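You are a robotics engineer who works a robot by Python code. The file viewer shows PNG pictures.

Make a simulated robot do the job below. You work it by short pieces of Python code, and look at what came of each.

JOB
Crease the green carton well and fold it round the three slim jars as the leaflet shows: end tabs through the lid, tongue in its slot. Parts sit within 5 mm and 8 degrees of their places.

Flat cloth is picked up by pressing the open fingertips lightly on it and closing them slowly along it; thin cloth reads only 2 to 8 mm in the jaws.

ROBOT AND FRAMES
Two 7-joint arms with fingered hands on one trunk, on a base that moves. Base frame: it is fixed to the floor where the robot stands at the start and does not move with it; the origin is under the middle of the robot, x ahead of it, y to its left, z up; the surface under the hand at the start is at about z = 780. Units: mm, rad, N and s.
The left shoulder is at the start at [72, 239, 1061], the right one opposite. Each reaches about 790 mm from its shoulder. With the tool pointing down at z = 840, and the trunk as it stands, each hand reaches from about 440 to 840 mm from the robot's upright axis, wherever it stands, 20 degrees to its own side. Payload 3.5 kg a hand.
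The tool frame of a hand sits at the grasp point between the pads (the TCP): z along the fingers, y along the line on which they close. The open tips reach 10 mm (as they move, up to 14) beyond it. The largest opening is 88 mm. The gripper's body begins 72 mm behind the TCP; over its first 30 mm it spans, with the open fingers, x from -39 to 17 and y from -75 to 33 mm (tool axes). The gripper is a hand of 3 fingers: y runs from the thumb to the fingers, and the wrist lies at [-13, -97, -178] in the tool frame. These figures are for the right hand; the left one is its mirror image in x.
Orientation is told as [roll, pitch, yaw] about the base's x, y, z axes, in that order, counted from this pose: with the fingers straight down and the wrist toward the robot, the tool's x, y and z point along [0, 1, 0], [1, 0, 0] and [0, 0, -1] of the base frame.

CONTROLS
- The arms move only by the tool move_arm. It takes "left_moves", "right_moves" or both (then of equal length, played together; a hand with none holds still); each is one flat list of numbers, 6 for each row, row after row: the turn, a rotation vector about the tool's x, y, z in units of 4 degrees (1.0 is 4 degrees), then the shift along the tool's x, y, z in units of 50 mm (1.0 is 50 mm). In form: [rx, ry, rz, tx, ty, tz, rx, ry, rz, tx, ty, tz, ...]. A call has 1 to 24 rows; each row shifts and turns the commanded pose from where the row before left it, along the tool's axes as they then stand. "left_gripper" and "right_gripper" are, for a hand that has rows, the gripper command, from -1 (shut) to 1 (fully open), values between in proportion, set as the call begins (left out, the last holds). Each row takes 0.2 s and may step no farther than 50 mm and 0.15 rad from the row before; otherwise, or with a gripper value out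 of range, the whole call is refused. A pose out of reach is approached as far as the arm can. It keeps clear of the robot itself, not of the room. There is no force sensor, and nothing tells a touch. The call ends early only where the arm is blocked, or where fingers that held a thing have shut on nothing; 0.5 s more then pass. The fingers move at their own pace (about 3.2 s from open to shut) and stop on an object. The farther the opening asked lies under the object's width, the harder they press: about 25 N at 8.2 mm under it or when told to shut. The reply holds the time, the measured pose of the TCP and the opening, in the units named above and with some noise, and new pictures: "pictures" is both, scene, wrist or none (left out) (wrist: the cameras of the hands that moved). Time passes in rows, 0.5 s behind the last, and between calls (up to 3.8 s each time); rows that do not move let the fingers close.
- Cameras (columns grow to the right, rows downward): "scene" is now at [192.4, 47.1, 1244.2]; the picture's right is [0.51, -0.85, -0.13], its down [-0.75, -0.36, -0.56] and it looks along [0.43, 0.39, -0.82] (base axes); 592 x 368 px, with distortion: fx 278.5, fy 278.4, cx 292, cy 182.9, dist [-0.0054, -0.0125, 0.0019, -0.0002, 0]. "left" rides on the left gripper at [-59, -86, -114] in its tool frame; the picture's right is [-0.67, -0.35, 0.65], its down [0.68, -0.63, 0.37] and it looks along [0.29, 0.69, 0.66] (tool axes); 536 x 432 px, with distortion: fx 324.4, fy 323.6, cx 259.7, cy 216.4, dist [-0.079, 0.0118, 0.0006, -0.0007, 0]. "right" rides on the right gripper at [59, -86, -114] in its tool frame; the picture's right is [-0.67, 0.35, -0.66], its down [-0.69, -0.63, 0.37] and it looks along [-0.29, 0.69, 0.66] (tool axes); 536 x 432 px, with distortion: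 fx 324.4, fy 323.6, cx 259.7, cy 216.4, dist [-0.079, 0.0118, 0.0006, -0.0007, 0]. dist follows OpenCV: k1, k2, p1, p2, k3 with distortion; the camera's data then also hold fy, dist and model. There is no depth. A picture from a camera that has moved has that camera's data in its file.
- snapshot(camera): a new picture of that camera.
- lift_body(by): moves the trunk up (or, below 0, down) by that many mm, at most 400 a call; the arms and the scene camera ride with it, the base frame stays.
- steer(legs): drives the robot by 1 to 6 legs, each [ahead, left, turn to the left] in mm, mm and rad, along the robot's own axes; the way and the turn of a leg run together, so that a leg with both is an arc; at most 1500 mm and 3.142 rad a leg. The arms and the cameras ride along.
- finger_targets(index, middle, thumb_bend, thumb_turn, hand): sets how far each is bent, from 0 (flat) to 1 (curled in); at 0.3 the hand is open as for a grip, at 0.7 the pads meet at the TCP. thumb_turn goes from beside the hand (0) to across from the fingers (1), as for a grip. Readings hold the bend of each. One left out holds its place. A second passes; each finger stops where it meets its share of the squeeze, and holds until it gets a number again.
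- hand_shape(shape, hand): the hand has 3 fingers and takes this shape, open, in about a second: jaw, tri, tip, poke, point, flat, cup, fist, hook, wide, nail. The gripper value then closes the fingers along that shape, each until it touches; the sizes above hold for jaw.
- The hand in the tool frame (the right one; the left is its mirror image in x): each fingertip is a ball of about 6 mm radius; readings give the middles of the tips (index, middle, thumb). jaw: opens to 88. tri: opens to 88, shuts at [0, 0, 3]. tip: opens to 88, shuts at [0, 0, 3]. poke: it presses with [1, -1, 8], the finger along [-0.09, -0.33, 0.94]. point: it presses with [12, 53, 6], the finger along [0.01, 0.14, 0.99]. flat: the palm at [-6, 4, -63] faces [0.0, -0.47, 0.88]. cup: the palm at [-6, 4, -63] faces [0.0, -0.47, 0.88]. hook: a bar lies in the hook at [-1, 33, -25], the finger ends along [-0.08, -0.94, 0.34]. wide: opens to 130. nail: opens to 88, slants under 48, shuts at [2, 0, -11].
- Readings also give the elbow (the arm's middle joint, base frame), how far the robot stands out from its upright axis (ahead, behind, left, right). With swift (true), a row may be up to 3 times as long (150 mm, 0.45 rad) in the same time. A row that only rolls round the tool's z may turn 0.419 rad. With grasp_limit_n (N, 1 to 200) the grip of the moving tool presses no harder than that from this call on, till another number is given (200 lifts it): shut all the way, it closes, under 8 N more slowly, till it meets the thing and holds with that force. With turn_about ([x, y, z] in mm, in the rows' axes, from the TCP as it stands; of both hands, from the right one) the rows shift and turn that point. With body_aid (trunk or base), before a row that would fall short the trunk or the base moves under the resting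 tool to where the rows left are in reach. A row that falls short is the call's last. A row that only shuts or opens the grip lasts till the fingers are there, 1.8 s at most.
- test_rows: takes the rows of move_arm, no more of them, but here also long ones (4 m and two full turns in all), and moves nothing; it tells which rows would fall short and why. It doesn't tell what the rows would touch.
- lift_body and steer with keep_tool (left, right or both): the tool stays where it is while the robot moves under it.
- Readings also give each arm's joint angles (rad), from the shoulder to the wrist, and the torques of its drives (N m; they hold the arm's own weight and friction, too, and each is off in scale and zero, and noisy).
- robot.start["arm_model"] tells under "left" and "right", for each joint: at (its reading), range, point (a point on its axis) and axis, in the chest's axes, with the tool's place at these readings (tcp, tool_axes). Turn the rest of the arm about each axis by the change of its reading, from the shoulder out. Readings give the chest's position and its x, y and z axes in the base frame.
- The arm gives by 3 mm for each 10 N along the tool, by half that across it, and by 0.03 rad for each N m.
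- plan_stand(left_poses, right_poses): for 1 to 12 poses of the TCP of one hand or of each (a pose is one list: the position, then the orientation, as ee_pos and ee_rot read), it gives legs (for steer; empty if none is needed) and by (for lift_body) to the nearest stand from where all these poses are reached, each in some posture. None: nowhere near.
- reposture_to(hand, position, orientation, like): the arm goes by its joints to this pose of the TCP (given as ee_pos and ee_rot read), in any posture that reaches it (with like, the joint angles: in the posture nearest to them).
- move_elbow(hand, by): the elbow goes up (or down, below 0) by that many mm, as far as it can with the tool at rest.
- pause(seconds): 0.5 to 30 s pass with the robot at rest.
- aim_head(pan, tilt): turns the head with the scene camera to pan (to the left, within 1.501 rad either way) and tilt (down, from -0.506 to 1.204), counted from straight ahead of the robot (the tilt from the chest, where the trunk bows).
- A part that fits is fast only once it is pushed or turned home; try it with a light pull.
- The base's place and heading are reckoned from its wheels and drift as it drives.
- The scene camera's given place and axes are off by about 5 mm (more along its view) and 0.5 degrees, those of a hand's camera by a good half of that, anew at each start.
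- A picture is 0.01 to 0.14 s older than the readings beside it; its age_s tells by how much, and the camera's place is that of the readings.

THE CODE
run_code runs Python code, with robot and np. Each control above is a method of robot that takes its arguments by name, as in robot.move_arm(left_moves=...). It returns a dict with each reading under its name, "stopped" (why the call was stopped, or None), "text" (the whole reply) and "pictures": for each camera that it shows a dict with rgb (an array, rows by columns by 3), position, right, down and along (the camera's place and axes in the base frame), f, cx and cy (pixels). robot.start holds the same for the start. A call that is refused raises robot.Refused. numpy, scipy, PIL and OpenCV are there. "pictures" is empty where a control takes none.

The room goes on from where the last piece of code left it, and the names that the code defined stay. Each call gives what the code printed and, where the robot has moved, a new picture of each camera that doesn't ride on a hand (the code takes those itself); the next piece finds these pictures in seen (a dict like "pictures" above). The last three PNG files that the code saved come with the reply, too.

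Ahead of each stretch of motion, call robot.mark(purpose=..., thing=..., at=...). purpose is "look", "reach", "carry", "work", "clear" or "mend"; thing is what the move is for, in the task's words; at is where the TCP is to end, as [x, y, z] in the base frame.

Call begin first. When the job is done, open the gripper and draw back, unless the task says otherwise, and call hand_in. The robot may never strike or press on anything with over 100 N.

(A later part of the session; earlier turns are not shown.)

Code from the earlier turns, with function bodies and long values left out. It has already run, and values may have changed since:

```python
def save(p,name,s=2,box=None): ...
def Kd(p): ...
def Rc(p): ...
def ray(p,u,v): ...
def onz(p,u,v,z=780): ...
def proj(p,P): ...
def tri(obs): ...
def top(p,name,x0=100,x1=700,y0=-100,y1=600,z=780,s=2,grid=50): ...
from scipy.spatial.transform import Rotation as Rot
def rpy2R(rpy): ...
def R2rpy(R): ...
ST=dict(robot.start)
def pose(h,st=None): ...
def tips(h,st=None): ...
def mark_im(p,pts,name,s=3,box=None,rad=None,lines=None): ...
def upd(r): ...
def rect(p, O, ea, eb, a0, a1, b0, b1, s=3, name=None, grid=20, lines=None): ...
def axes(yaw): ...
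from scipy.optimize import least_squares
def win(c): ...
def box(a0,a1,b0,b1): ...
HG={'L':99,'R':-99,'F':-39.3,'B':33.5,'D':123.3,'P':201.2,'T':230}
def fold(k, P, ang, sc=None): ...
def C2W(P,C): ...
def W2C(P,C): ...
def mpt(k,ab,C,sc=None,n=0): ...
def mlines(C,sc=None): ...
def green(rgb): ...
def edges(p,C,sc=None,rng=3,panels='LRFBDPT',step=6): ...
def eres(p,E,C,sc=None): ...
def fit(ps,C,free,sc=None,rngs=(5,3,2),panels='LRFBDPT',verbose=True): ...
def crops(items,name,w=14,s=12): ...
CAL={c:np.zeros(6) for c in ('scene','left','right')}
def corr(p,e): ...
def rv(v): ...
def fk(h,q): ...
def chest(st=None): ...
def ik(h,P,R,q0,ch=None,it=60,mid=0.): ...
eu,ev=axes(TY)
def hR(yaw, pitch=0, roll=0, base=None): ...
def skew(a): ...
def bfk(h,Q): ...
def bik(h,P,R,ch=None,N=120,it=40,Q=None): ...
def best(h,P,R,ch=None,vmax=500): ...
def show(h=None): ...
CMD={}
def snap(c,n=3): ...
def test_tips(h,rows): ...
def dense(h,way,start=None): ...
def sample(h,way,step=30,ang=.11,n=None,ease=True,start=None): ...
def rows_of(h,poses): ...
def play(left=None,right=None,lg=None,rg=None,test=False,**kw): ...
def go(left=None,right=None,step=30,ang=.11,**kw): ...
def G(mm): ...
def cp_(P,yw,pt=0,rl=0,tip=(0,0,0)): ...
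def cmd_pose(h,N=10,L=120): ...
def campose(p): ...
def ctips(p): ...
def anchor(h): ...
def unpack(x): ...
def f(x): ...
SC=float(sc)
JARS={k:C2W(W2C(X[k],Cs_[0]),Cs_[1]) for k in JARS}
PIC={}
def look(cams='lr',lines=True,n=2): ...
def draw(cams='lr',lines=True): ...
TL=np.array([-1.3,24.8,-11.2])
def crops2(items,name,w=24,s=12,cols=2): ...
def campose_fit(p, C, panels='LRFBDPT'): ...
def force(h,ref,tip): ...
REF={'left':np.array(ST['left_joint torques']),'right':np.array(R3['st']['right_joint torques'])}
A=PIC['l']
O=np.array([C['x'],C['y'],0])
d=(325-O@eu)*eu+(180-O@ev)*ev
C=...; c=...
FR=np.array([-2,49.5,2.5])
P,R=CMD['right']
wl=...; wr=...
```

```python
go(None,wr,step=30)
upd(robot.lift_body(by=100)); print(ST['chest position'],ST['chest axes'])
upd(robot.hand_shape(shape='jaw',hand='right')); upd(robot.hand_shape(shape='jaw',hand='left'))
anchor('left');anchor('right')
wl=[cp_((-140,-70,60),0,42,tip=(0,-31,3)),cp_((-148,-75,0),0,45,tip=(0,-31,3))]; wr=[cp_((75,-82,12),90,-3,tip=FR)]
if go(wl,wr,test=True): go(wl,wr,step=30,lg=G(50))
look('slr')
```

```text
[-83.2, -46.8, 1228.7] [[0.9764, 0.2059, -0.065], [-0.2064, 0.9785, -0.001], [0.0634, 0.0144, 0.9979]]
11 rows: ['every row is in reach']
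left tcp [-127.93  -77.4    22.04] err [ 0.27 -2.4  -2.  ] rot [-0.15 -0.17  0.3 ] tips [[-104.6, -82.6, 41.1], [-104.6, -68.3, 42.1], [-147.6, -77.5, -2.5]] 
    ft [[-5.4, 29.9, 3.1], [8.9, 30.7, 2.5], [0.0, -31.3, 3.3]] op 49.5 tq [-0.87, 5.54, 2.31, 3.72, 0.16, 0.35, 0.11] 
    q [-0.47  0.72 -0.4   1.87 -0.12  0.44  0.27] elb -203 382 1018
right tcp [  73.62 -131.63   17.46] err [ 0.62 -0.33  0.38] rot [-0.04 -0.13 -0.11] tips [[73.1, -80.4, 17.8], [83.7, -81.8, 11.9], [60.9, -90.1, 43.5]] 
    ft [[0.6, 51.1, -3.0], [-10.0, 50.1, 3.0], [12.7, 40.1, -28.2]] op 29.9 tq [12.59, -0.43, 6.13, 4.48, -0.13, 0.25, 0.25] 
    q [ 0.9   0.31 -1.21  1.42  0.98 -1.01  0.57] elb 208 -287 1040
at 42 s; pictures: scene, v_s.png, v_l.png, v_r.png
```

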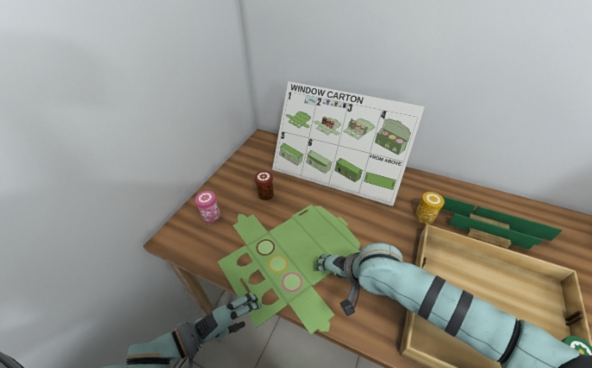

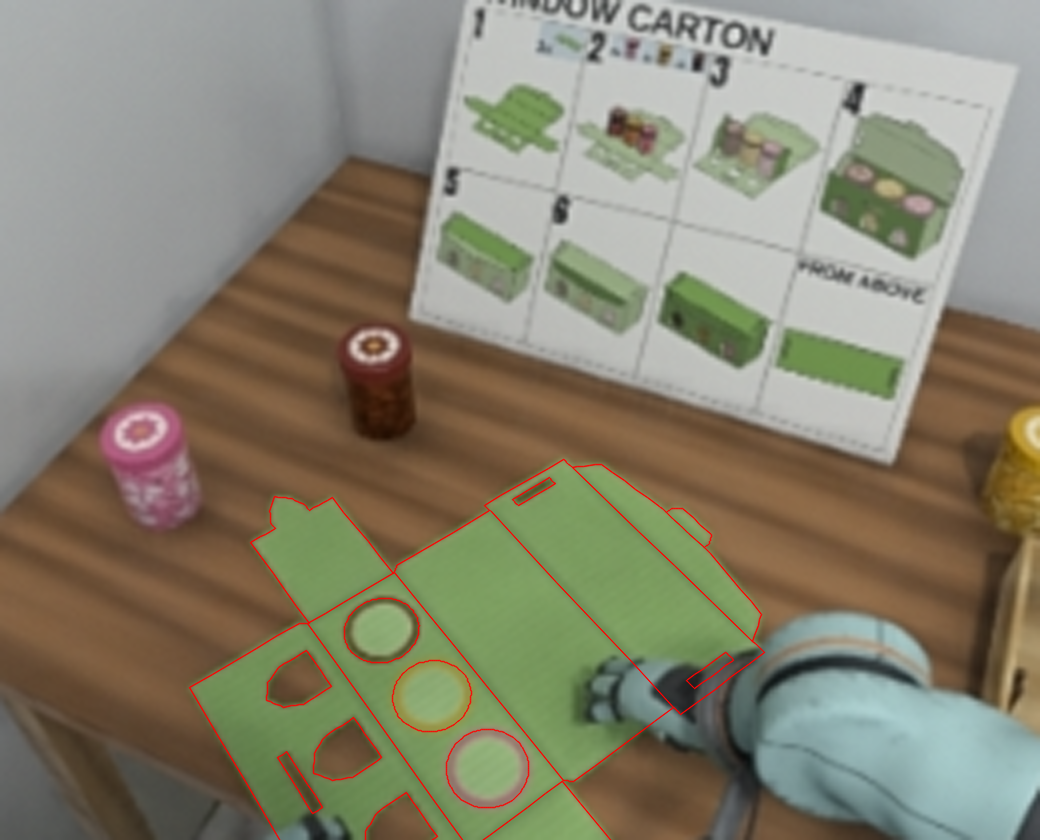

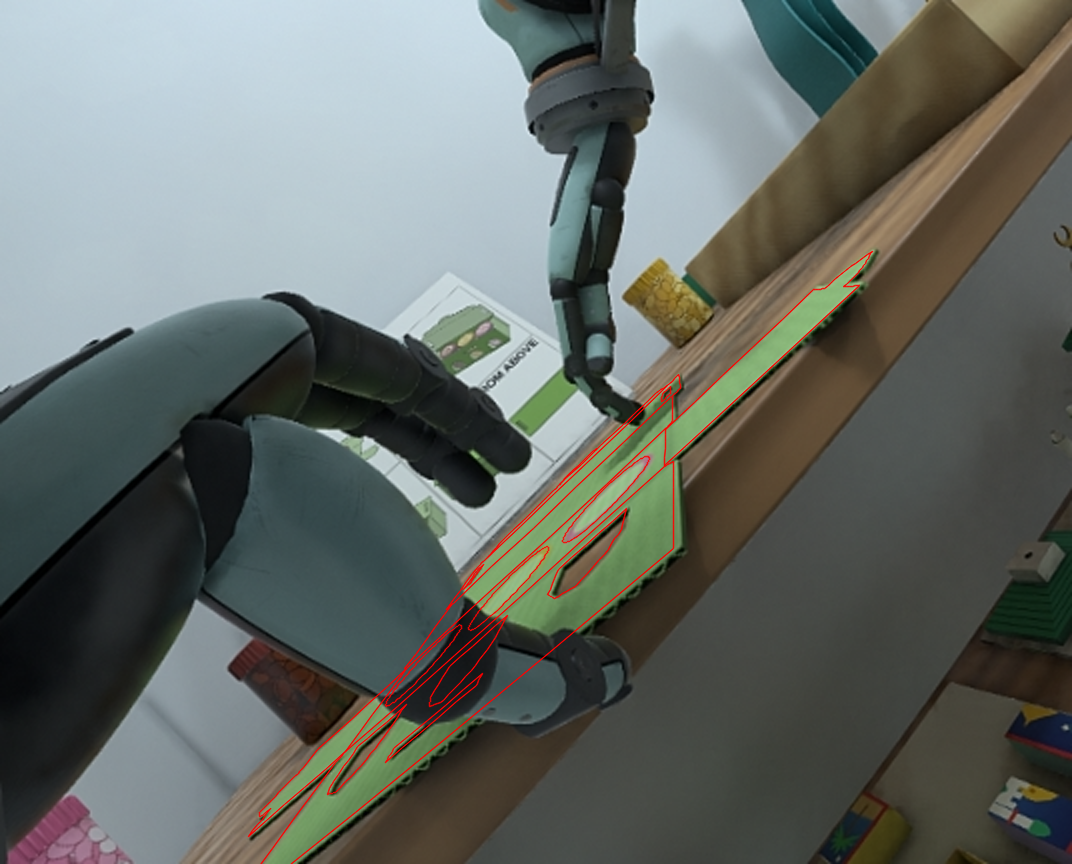

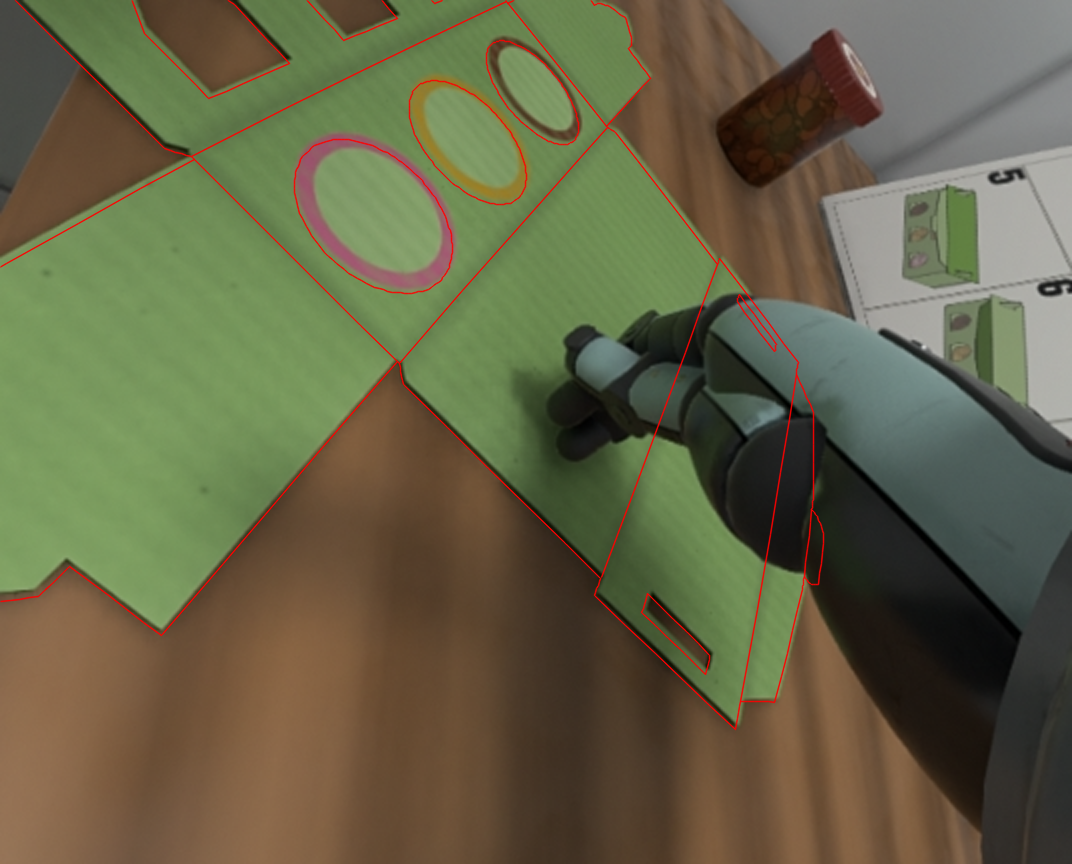

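```python
print(ST['right_bend'])
robot.mark(purpose='mend',thing='right hand',at=list(CMD['right'][0]))
upd(robot.finger_targets(index=0.0,middle=0.1,thumb_bend=0.2,thumb_turn=1.0,hand='right')); print(ST['right_bend'],ST['right_fingertips'])
if ST['right_bend'][3]>.5:
    upd(robot.hand_shape(shape='jaw',hand='right')); print(ST['right_bend'],ST['right_fingertips'])
look('lr',False)
```

```text
[0.32, 0.3, 0.0, 0.0]
[0.01, 0.1, 0.21, 0.74] [[9.9, 80.3, -20.5], [-8.6, 78.1, -6.8], [31.8, -57.9, -6.5]]
[0.31, 0.3, 0.26, 0.98] [[4.0, 49.0, 1.4], [-8.6, 49.7, 3.2], [0.1, -51.0, 1.0]]
left tcp [-127.94  -77.36   22.05] err [ 0.26 -2.36 -1.99] rot [-0.15 -0.17  0.29] tips [[-104.7, -82.6, 41.1], [-104.6, -68.3, 42.1], [-147.7, -77.5, -2.5]] 
    ft [[-5.4, 29.9, 3.1], [8.9, 30.7, 2.5], [0.0, -31.3, 3.3]] op 49.5 tq [-1.35, 5.02, 2.41, 3.71, 0.15, 0.42, 0.11] 
    q [-0.47  0.72 -0.4   1.87 -0.12  0.44  0.27] elb -205 379 1019
right tcp [  73.93 -132.69   16.25] err [ 0.93 -1.39 -0.84] rot [-0.15 -0.12 -0.08] tips [[70.0, -83.8, 12.2], [82.6, -83.2, 10.4], [73.7, -183.7, 18.0]] 
    ft [[4.0, 49.0, 1.4], [-8.6, 49.7, 3.2], [0.1, -51.0, 1.0]] op 81.6 tq [12.95, -0.43, 6.19, 4.45, -0.21, 0.19, 0.18] 
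    q [ 0.89  0.31 -1.21  1.42  0.98 -1.01  0.57] elb 209 -283 1041
at 45 s; pictures: scene, v_l.png, v_r.png
```

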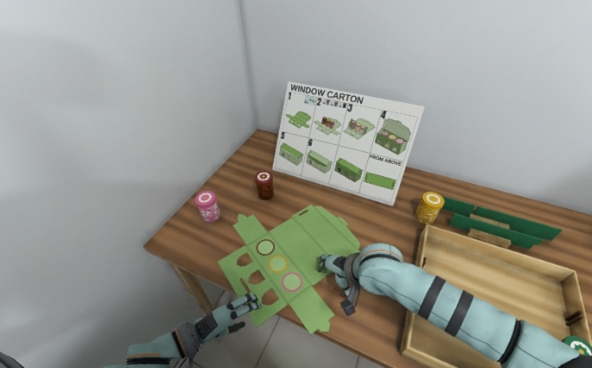

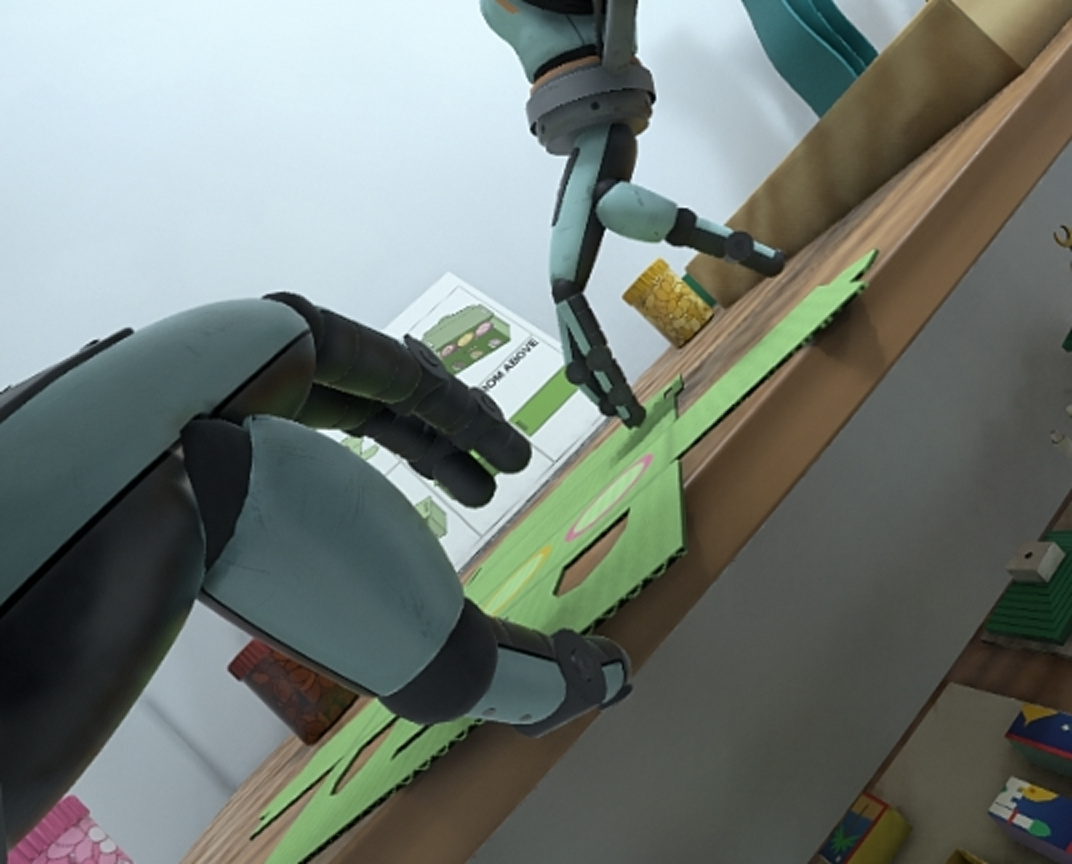

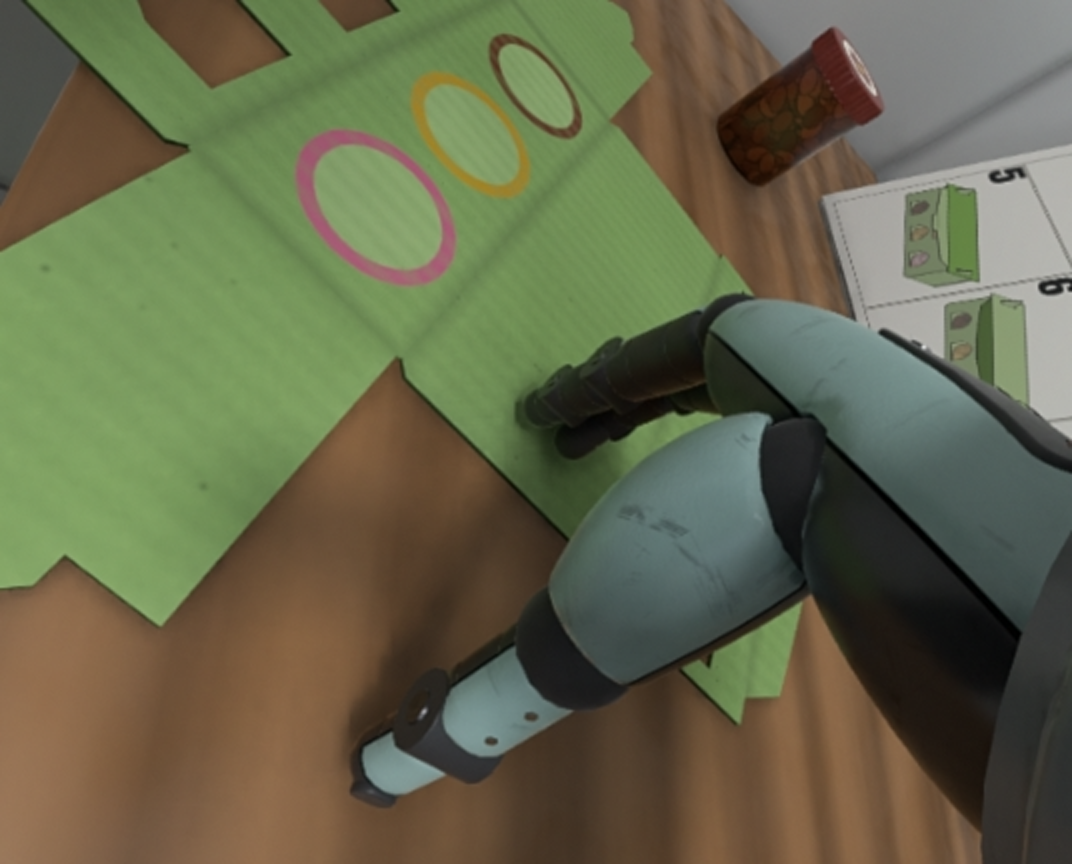

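```python
TH=np.array([0,-31.3,3.3]); REF['right']=np.array(ST['right_joint torques']); REF['left']=np.array(ST['left_joint torques'])
def arc(h0,sg,r,t,off=6.8):
    # ball centre behind a panel at angle t; hinge coordinate h0, panel lies toward sg
    t=np.radians(t); return h0+sg*(r*np.cos(t)+off*np.sin(t)), -0.8+r*np.sin(t)-off*np.cos(t)
def pa(h0,sg,r,t,b,off=6.8): a,z=arc(h0,sg,r,t,off); return (a,b,z)
robot.mark(purpose='reach',thing='front of the green carton',at=list(cp_((-113,-72,-12),0,45,tip=TH)[0]))
go([cp_((-140,-72,-14),0,45,tip=TH),cp_((-113,-72,-14),0,45,tip=TH)],[cp_((75,-82,3.5),90,-3,tip=FR)],step=10)
print(force('right',REF['right'],FR))
robot.mark(purpose='work',thing='back crease of the green carton',at=list(cp_(pa(32.5,-1,144,65,-72),0,45,tip=TH)[0]))
wl=[cp_(pa(32.5,-1,145,t,-72),0,45,tip=TH) for t in (0,10,20,30)]
if go(wl+[cp_(pa(32.5,-1,145,t,-72),0,45,tip=TH) for t in (40,50,60,70)],test=True):
    go(wl,step=12); look('',False); print(force('right',REF['right'],FR),force('left',REF['left'],TH))
    c=dict(C,B=24,F=12); c,_=fit([PIC['s'],PIC['r']],c,['x','y','yaw','B','F'],rngs=(12,8,5,3,2)); C=c; draw('slr')
```

```text
[ 0.11 -3.19 10.75]
8 rows: ['every row is in reach']
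left tcp [-77.51 -74.14  88.69] err [-0.83 -2.14 -1.58] rot [ 0.03 -0.24  0.34] tips [[-54.2, -79.4, 107.7], [-54.2, -65.1, 108.7], [-97.8, -74.2, 64.6]] 
    ft [[-5.4, 29.9, 3.1], [8.9, 30.7, 2.5], [0.0, -31.4, 2.6]] op 50.3 tq [-0.11, 4.52, 2.84, 3.97, 0.06, 0.56, 0.06] 
    q [-0.38  0.77 -0.38  2.09  0.    0.12  0.41] elb -180 397 1018
right tcp [  74.7  -130.74   10.43] err [1.7  0.56 1.85] rot [ 0.77 -0.34  0.02] tips [[70.7, -81.8, 7.2], [83.8, -80.7, 5.5], [74.6, -181.7, 11.4]] 
    ft [[4.0, 49.0, 1.4], [-9.1, 50.2, 3.1], [0.1, -51.0, 1.0]] op 81.4 tq [9.35, 0.58, 2.84, 1.45, -0.02, -0.65, 0.18] 
    q [ 0.88  0.31 -1.21  1.41  0.96 -0.98  0.55] elb 211 -286 1035
[ 0.29 -3.   11.73] [-3.69 -0.9   0.1 ]
fit {'x': 306.31, 'y': 261.53, 'yaw': np.float64(-20.72), 'B': 0.03, 'F': 43.48} n [{'L': 19, 'R': 15, 'F': 36, 'B': 20, 'D': 17, 'P': 20, 'T': 3}, {'L': 13, 'R': 15, 'F': 1, 'B': 22, 'D': 11, 'P': 14, 'T': 0}] rms [0.38 0.34]
at 50 s; pictures: scene, v_s.png, v_l.png, v_r.png
```

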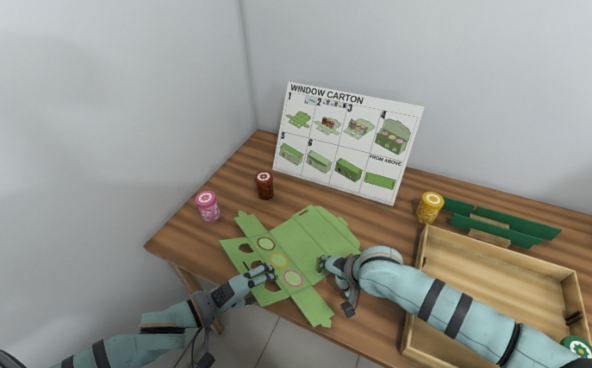

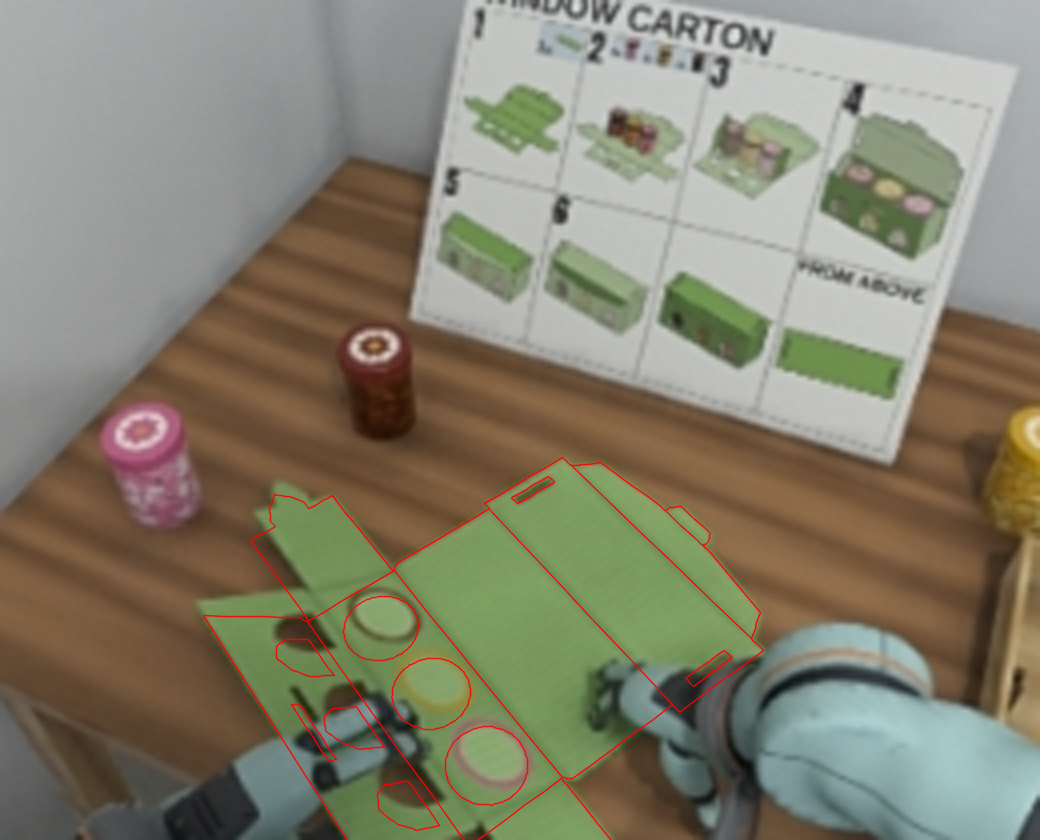

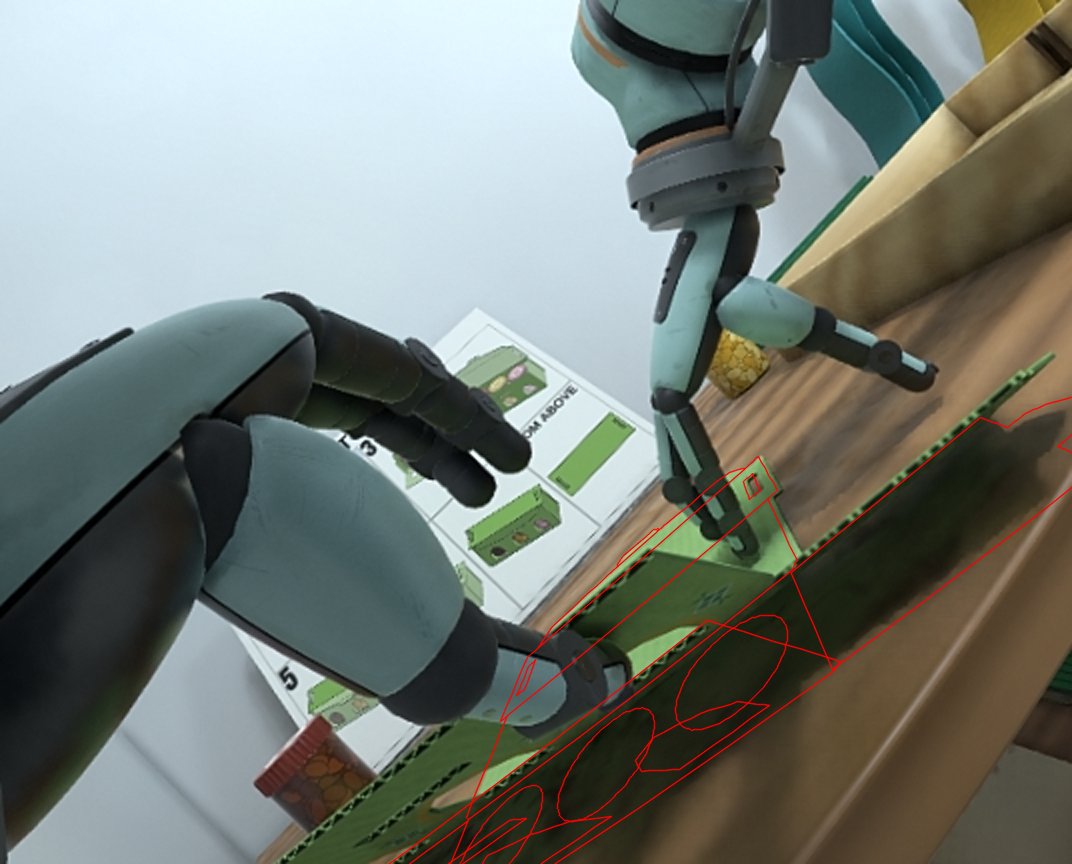

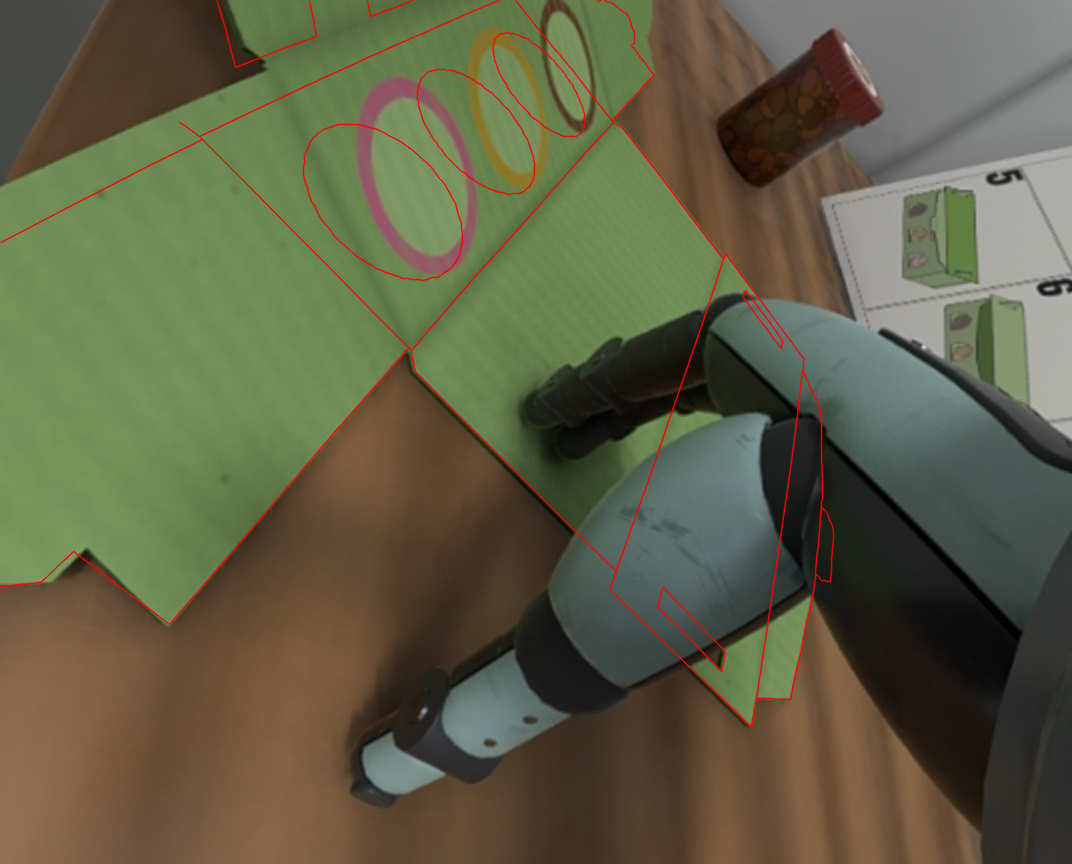

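```python
_fold=fold
def fold(k,P,ang,sc=None):
    K=ang.get('K',0)
    if K: ang=dict(ang,B=ang.get('B',0)+K)
    P=_fold(k,P,ang,sc)
    if K:
        t=-np.radians(K); h=HG['B']*(sc or SC); d=P[:,0]-h; n=P[:,2].copy()
        P[:,0]=h+d*np.cos(t)-n*np.sin(t); P[:,2]=d*np.sin(t)+n*np.cos(t)
    return P
def draw(cams='lr',lines=True):
    u,v=proj(PIC['s'],C2W((50,0,30),C))[0].astype(int); u=int(np.clip(u,130,592-130)); v=int(np.clip(v,105,368-105))
    for c in cams: mark_im(PIC[c],[],'v_%s.png'%c,2 if c!='s' else 4,lines=mlines(C) if lines else None,box=(u-130,v-105,u+130,v+105) if c=='s' else None)
C,_=fit([PIC['s'],PIC['r']],dict(C,B=0,K=22,F=14),['x','y','yaw','K','F','L','R'],rngs=(8,5,3,2)); draw('slr')
```

```text
fit {'x': 305.8, 'y': 261.33, 'yaw': np.float64(-20.72), 'K': 25.11, 'F': 9.07, 'L': 0.51, 'R': 0.49} n [{'L': 32, 'R': 32, 'F': 76, 'B': 20, 'D': 17, 'P': 20, 'T': 3}, {'L': 17, 'R': 24, 'F': 0, 'B': 22, 'D': 11, 'P': 14, 'T': 0}] rms [0.33 0.47]
at 50 s; pictures: v_s.png, v_l.png, v_r.png
```

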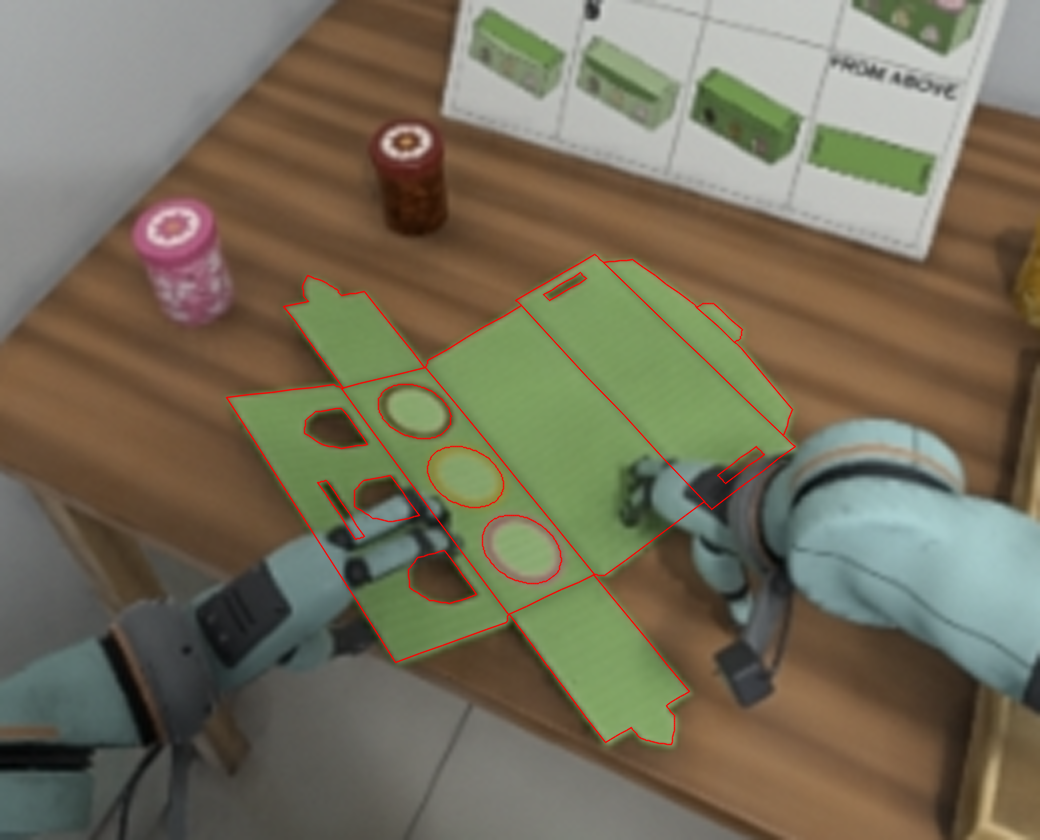

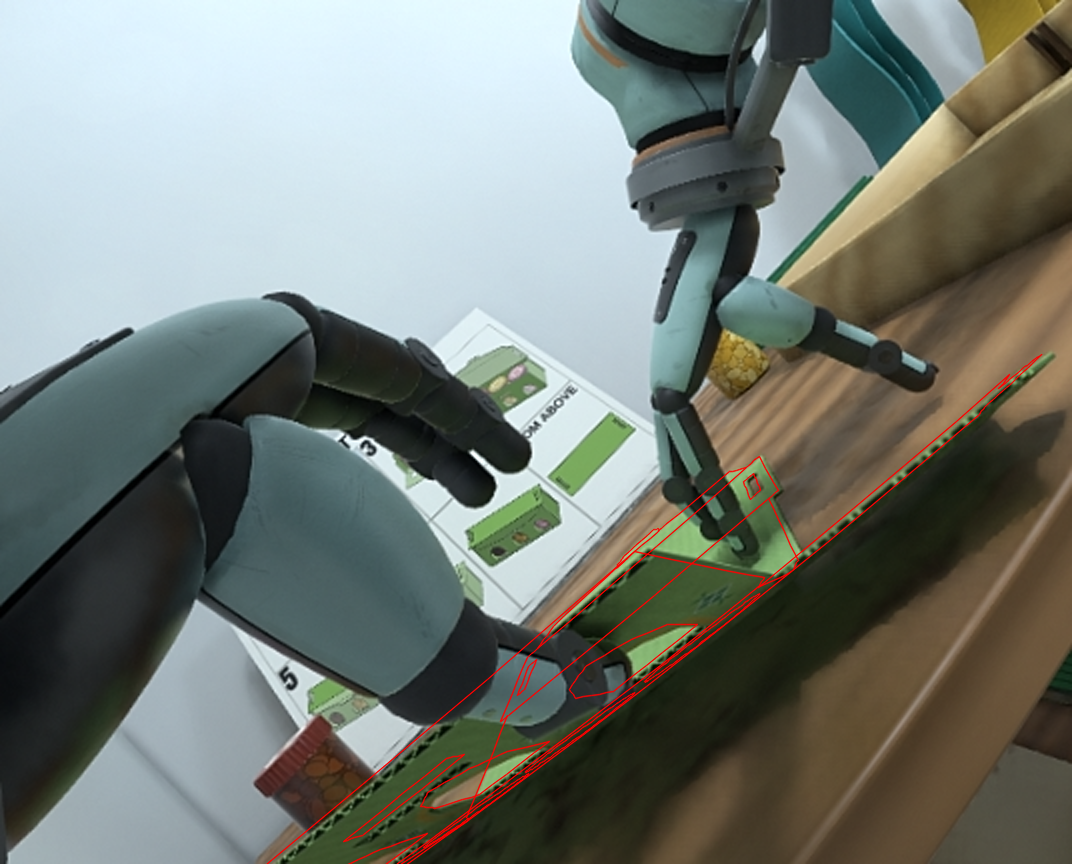

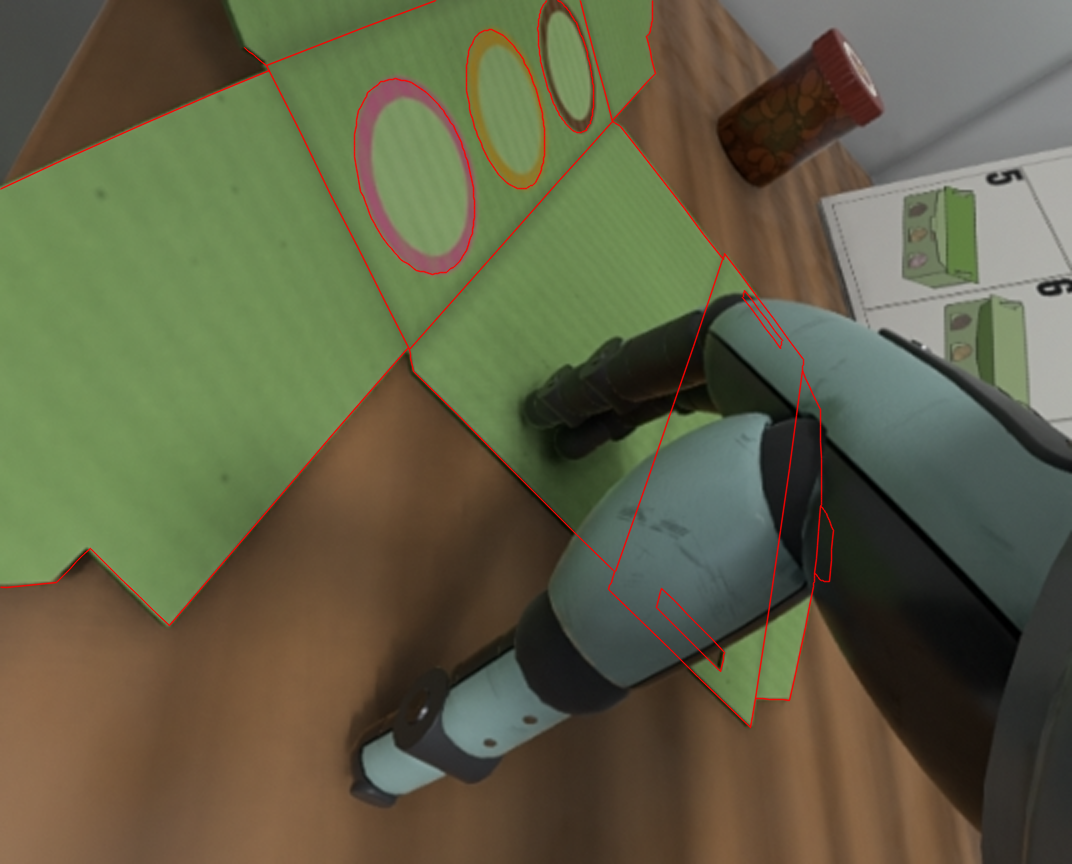

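```python
go([cp_(pa(32.5,-1,145,t,-72),0,45,tip=TH) for t in (40,50,60,70)],step=15); look('')
C,_=fit([PIC['s'],PIC['r']],dict(C,K=64,F=11),['x','y','yaw','K','F'],rngs=(8,5,3,2)); a1=mark_im(PIC['r'],[],'a.png',2,lines=mlines(C))
go([cp_(pa(32.5,-1,145,t,-72),0,45,tip=TH) for t in (60,50,40,30,20)],step=20); look('')
def scan(C,k,vals,cams='slr',panels='LRFBDPT'):
    sc=[sum(len(edges(PIC[c],dict(C,**{k:v}),None,2,panels)) for c in cams) for v in vals]; v=vals[int(np.argmax(sc))]; print('scan',k,v,max(sc),int(np.median(sc))); return dict(C,**{k:float(v)})
C=scan(dict(C,F=0),'K',range(10,66,3),'sr'); C,_=fit([PIC['s'],PIC['r']],C,['x','y','yaw','K','F'],rngs=(5,3,2)); draw('sl')
```

```text
left tcp [ -4.   -74.97 157.14] err [-0.32 -2.97 -0.46] rot [-0.13 -0.19  0.3 ] tips [[19.3, -80.2, 176.2], [19.4, -65.9, 177.2], [-24.3, -75.1, 133.0]] 
    ft [[-5.4, 29.9, 3.1], [8.9, 30.7, 2.5], [0.0, -31.4, 2.6]] op 49.7 tq [2.38, 5.24, 3.33, 4.25, -0.01, 0.45, 0.08] 
    q [-0.14  0.77 -0.41  2.22  0.17 -0.26  0.56] elb -106 408 1004
right tcp [  74.69 -131.87   10.99] err [1.48 0.62 2.4 ] rot [ 0.8  -0.36  0.03] tips [[70.6, -83.0, 7.8], [83.7, -81.8, 6.0], [74.6, -182.9, 11.9]] 
    ft [[4.0, 49.0, 1.4], [-9.1, 50.2, 3.1], [0.1, -51.0, 1.0]] op 81.3 tq [8.93, 0.56, 3.04, 1.78, -0.05, -0.7, 0.24] 
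    q [ 0.88  0.31 -1.21  1.41  0.96 -0.98  0.55] elb 211 -286 1035
fit {'x': 306.52, 'y': 261.47, 'yaw': np.float64(-20.72), 'K': 64.93, 'F': 8.68} n [{'L': 13, 'R': 26, 'F': 32, 'B': 20, 'D': 16, 'P': 20, 'T': 3}, {'L': 17, 'R': 21, 'F': 1, 'B': 22, 'D': 11, 'P': 11, 'T': 0}] rms [0.4  0.36]
left tcp [-85.91 -75.86  65.67] err [ 0.37 -3.86 -1.2 ] rot [-0.1  -0.29  0.28] tips [[-62.7, -81.2, 84.7], [-62.6, -66.9, 85.7], [-106.1, -76.0, 41.5]] 
    ft [[-5.4, 29.9, 3.1], [8.9, 30.7, 2.5], [0.0, -31.4, 2.6]] op 52.0 tq [-0.17, 5.47, 2.73, 4.19, 0.17, 0.35, 0.12] 
    q [-0.39  0.75 -0.4   2.01 -0.02  0.21  0.36] elb -182 394 1018
right tcp [  74.3  -132.31   10.89] err [1.72 0.57 2.3 ] rot [ 0.79 -0.37 -0.  ] tips [[70.3, -83.4, 7.7], [83.4, -82.3, 5.9], [74.2, -183.3, 11.8]] 
    ft [[4.0, 49.0, 1.4], [-9.1, 50.2, 3.1], [0.1, -51.0, 1.0]] op 86.4 tq [8.31, 1.11, 2.54, 1.45, -0.06, -0.64, 0.15] 
    q [ 0.88  0.31 -1.21  1.41  0.96 -0.98  0.55] elb 211 -286 1035
scan K 28 281 180
fit {'x': 305.89, 'y': 261.34, 'yaw': np.float64(-20.72), 'K': 27.03, 'F': 1.93} n [{'L': 32, 'R': 32, 'F': 80, 'B': 20, 'D': 16, 'P': 20, 'T': 3}, {'L': 17, 'R': 25, 'F': 0, 'B': 22, 'D': 11, 'P': 10, 'T': 0}] rms [0.3  0.59]
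at 58 s; pictures: scene, a.png, v_s.png, v_l.png
```

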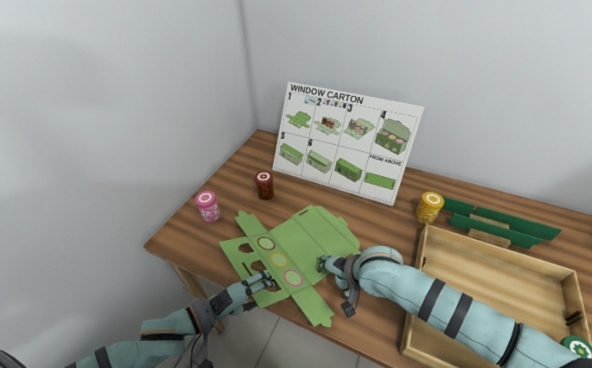

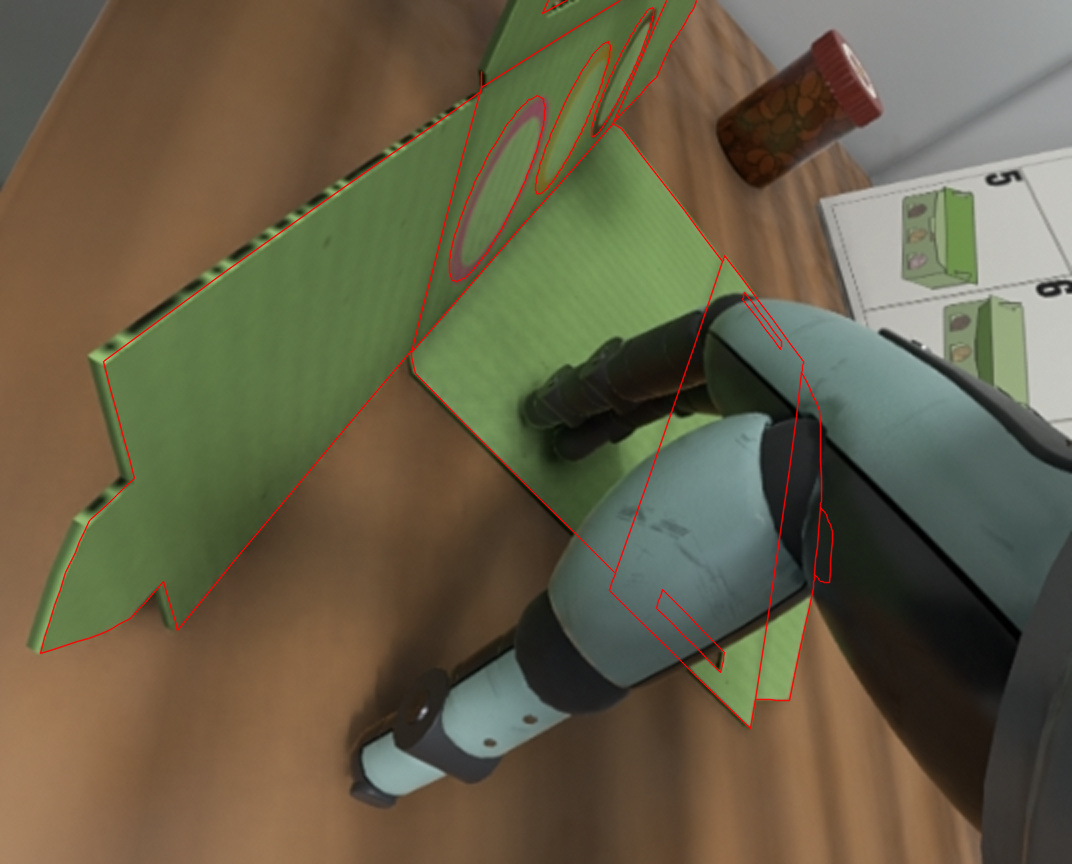

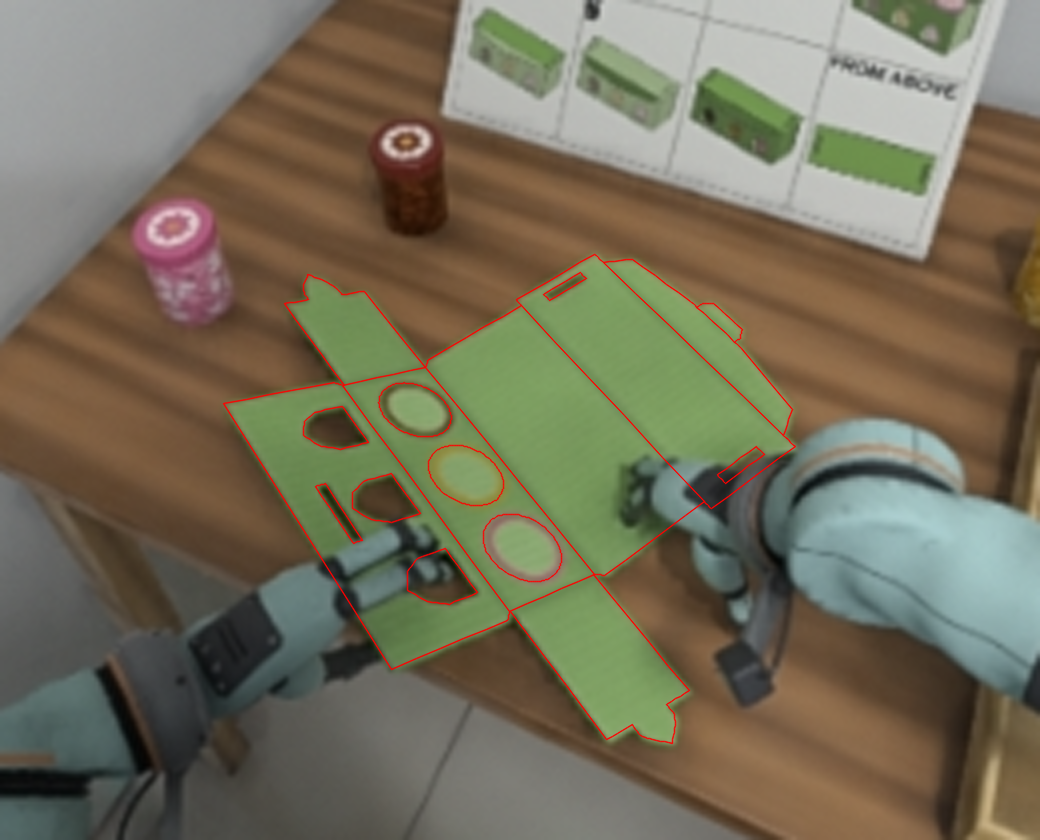

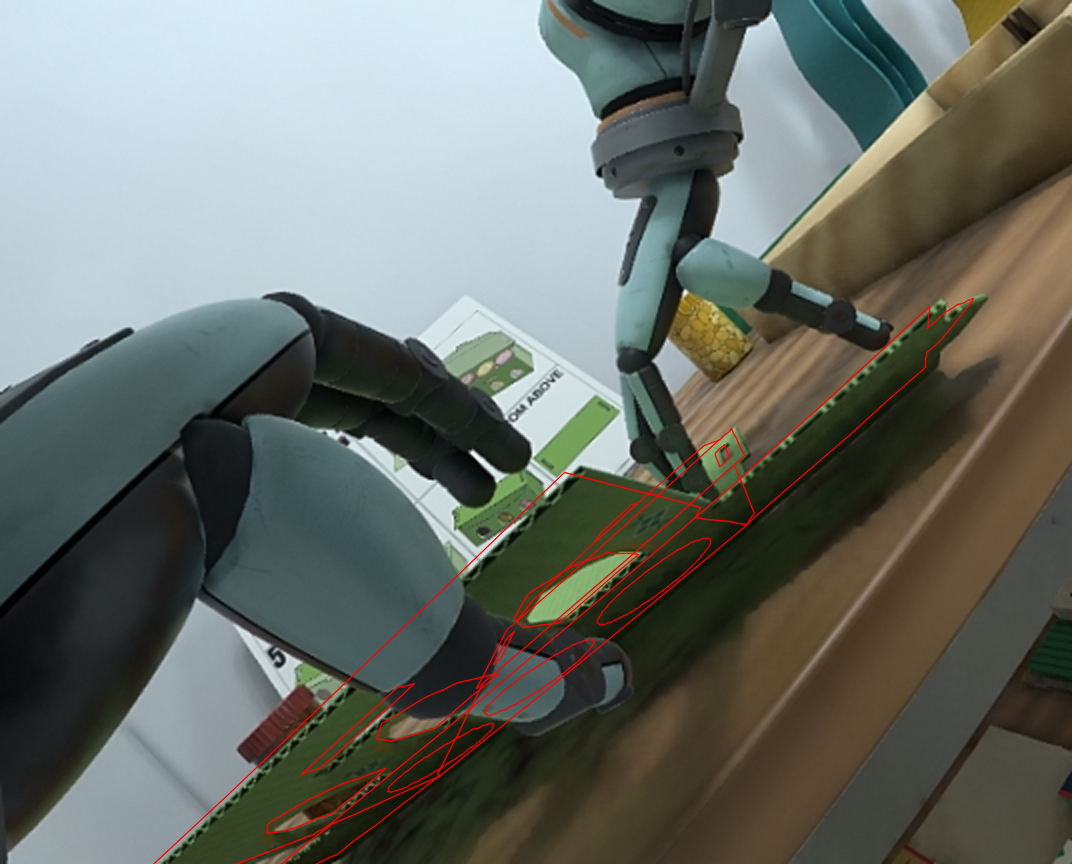

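```python
def recam(p):
    # hand picture: camera place from the mean of reading and command when the hand is free
    if p['cam']=='scene' or 'cmd' not in p: return p
    P,R=campose(p); Pc,Rc_=p['cmd']; w=p.get('w',.7)
    dR=rv(w*Rot.from_matrix(Rc_@R.T).as_rotvec()); q=dict(p)
    q['position']=P+w*(Pc-P)+dR@(p['position']-P)
    for k in ('right','down','along'): q[k]=dR@p[k]
    return q
def nudge(p,e):
    q=dict(p); q['position']=p['position']+e[:3]; dR=rv(np.radians(e[3:]))
    for k in ('right','down','along'): q[k]=dR@p[k]
    return q
def jfit(C,free,cams='slr',rngs=(6,3,2),panels='LRFBDPT',held='r'):
    C=dict(C); base={c:PIC[c].get('base') or (PIC[c] if c in held else recam(PIC[c])) for c in cams}; pe={c:np.zeros(6) for c in cams}
    sg={c:np.array([.5]*3+[.05]*3) if c=='s' else np.array([1.2]*3+[.2]*3) for c in cams}
    for rng in rngs:
        Es={c:edges(nudge(base[c],pe[c]),C,None,rng if c=='s' else rng*1.5+1,panels) for c in cams}; x0=np.array([C.get(k,0.) for k in free],float); nf=len(free)
        w=np.array([.01 if k=='yaw' else 1 for k in free])
        def f(x):
            cc=dict(C); cc.update(zip(free,x0+x[:nf]*w)); r=[x[:nf]*.05]
            for i,c in enumerate(cams):
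                e=x[nf+6*i:nf+6*i+6]; r+=[eres(nudge(base[c],e),Es[c],cc)/(.6 if c=='s' else 1.3),e/sg[c]]
            return np.concatenate(r)
        s=least_squares(f,np.r_[np.zeros(nf),np.concatenate([pe[c] for c in cams])],loss='soft_l1',max_nfev=25); C.update(zip(free,map(float,x0+s.x[:nf]*w)))
        for i,c in enumerate(cams): pe[c]=s.x[nf+6*i:nf+6*i+6]
    for c in cams: PIC[c]=dict(nudge(base[c],pe[c]),base=base[c])
    print('jfit',{k:round(float(np.degrees(C[k]) if k=='yaw' else C[k]),2) for k in free})
    for c in cams: print('   ',c,pe[c],{k:sum(e[0]==k for e in Es[c]) for k in panels if any(e[0]==k for e in Es[c])},'rms %.2f'%(np.median(np.abs(eres(PIC[c],Es[c],C)))*1.48 if Es[c] else 0))
    return C
def look(cams='',lines=True,n=2,v=True):
    for c,nm in (('l','left'),('r','right'),('s','scene')):
        PIC[c]=snap(nm,n)
        if c!='s': PIC[c]['cmd']=CMD[nm]
    for c,h in (('l','left'),('r','right')):
        P,R=campose(PIC[c]); t=ctips(PIC[c]); e=np.array(ST[h+'_elbow'])
        if v: print(h,'err',(W2C(P,C)-W2C(CMD[h][0],C)).round(1),'tips',W2C(t,C).round(1).tolist(),'op',ST[h+'_opening'],'tq',ST[h+'_joint torques'],'q',np.array(ST[h+'_joint angles']),'elb %.0f %.0f %.0f'%(e@eu,e@ev,e[2]))
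    draw(cams,lines)
robot.mark(purpose='reach',thing='end panel of the green carton',at=list(cp_((3,-130,4),90,-3,tip=FR)[0]))
wr=[cp_((72,-86,25),90,-3,tip=FR),cp_((35,-120,40),90,-3,tip=FR),cp_((10,-130,28),90,-3,tip=FR)]
wl=[cp_(pa(32.5,-1,146,t,-72),0,45,tip=TH) for t in (10,0)]
go(wl,wr,step=20)
go(None,[cp_((7,-130,18),90,-3,tip=FR),cp_((4,-130,3.5),90,-3,tip=FR)],step=8)
robot.mark(purpose='work',thing='front crease of the green carton',at=list(cp_(pa(-38.2,-1,76,140,-72),0,32,tip=TH)[0]))
ff=lambda t:cp_(pa(-38.2,-1,76,t,-72),0,np.interp(t,[0,60,140,180],[45,45,32,28]),tip=TH)
wl=[ff(t) for t in range(10,141,10)]
look(); C=scan(dict(C,K=0,F=2),'B',range(10,40,3),'s'); C=jfit(C,['x','y','yaw','B','F'],rngs=(8,4,2)); draw('slr')
go(wl,step=15,test=True)
```

```text
left err [-0.1 -4.9 -1.1] tips [[-70.5, -82.1, 34.8], [-70.4, -67.8, 35.8], [-114.0, -77.0, -8.4]] op 52.0 tq [0.23, 4.5, 2.34, 3.94, 0.14, 0.47, 0.1] q [-0.36  0.68 -0.44  1.82 -0.09  0.38  0.28] elb -177 376 1001
right err [ 3.2 -1.4  3.8] tips [[1.3, -131.8, 9.0], [15.2, -131.0, 7.0], [4.9, -231.7, 13.4]] op 85.9 tq [7.09, -0.33, 2.9, 3.05, 0.24, -0.18, 0.2] q [ 0.74  0.35 -1.26  1.71  0.77 -1.16  0.81] elb 175 -309 1006
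scan B 25 200 181
jfit {'x': 305.45, 'y': 259.24, 'yaw': -20.93, 'B': 23.97, 'F': 6.68}
    s [ 0.24  0.12 -0.21 -0.03 -0.02 -0.01] {'L': 34, 'R': 18, 'F': 80, 'B': 24, 'D': 23, 'P': 20, 'T': 3} rms 0.22
    l [-6.17 -0.37  0.42 -0.46 -0.35  0.24] {'L': 18, 'R': 27, 'F': 3, 'B': 12, 'D': 11, 'P': 12, 'T': 2} rms 1.29
    r [-0.05 -0.31 -2.09  0.06  0.07 -0.04] {'L': 33, 'R': 23, 'F': 53, 'B': 12, 'D': 12, 'P': 3} rms 0.46
14 rows: ['every row is in reach']
at 61 s; pictures: scene, v_s.png, v_l.png, v_r.png
```

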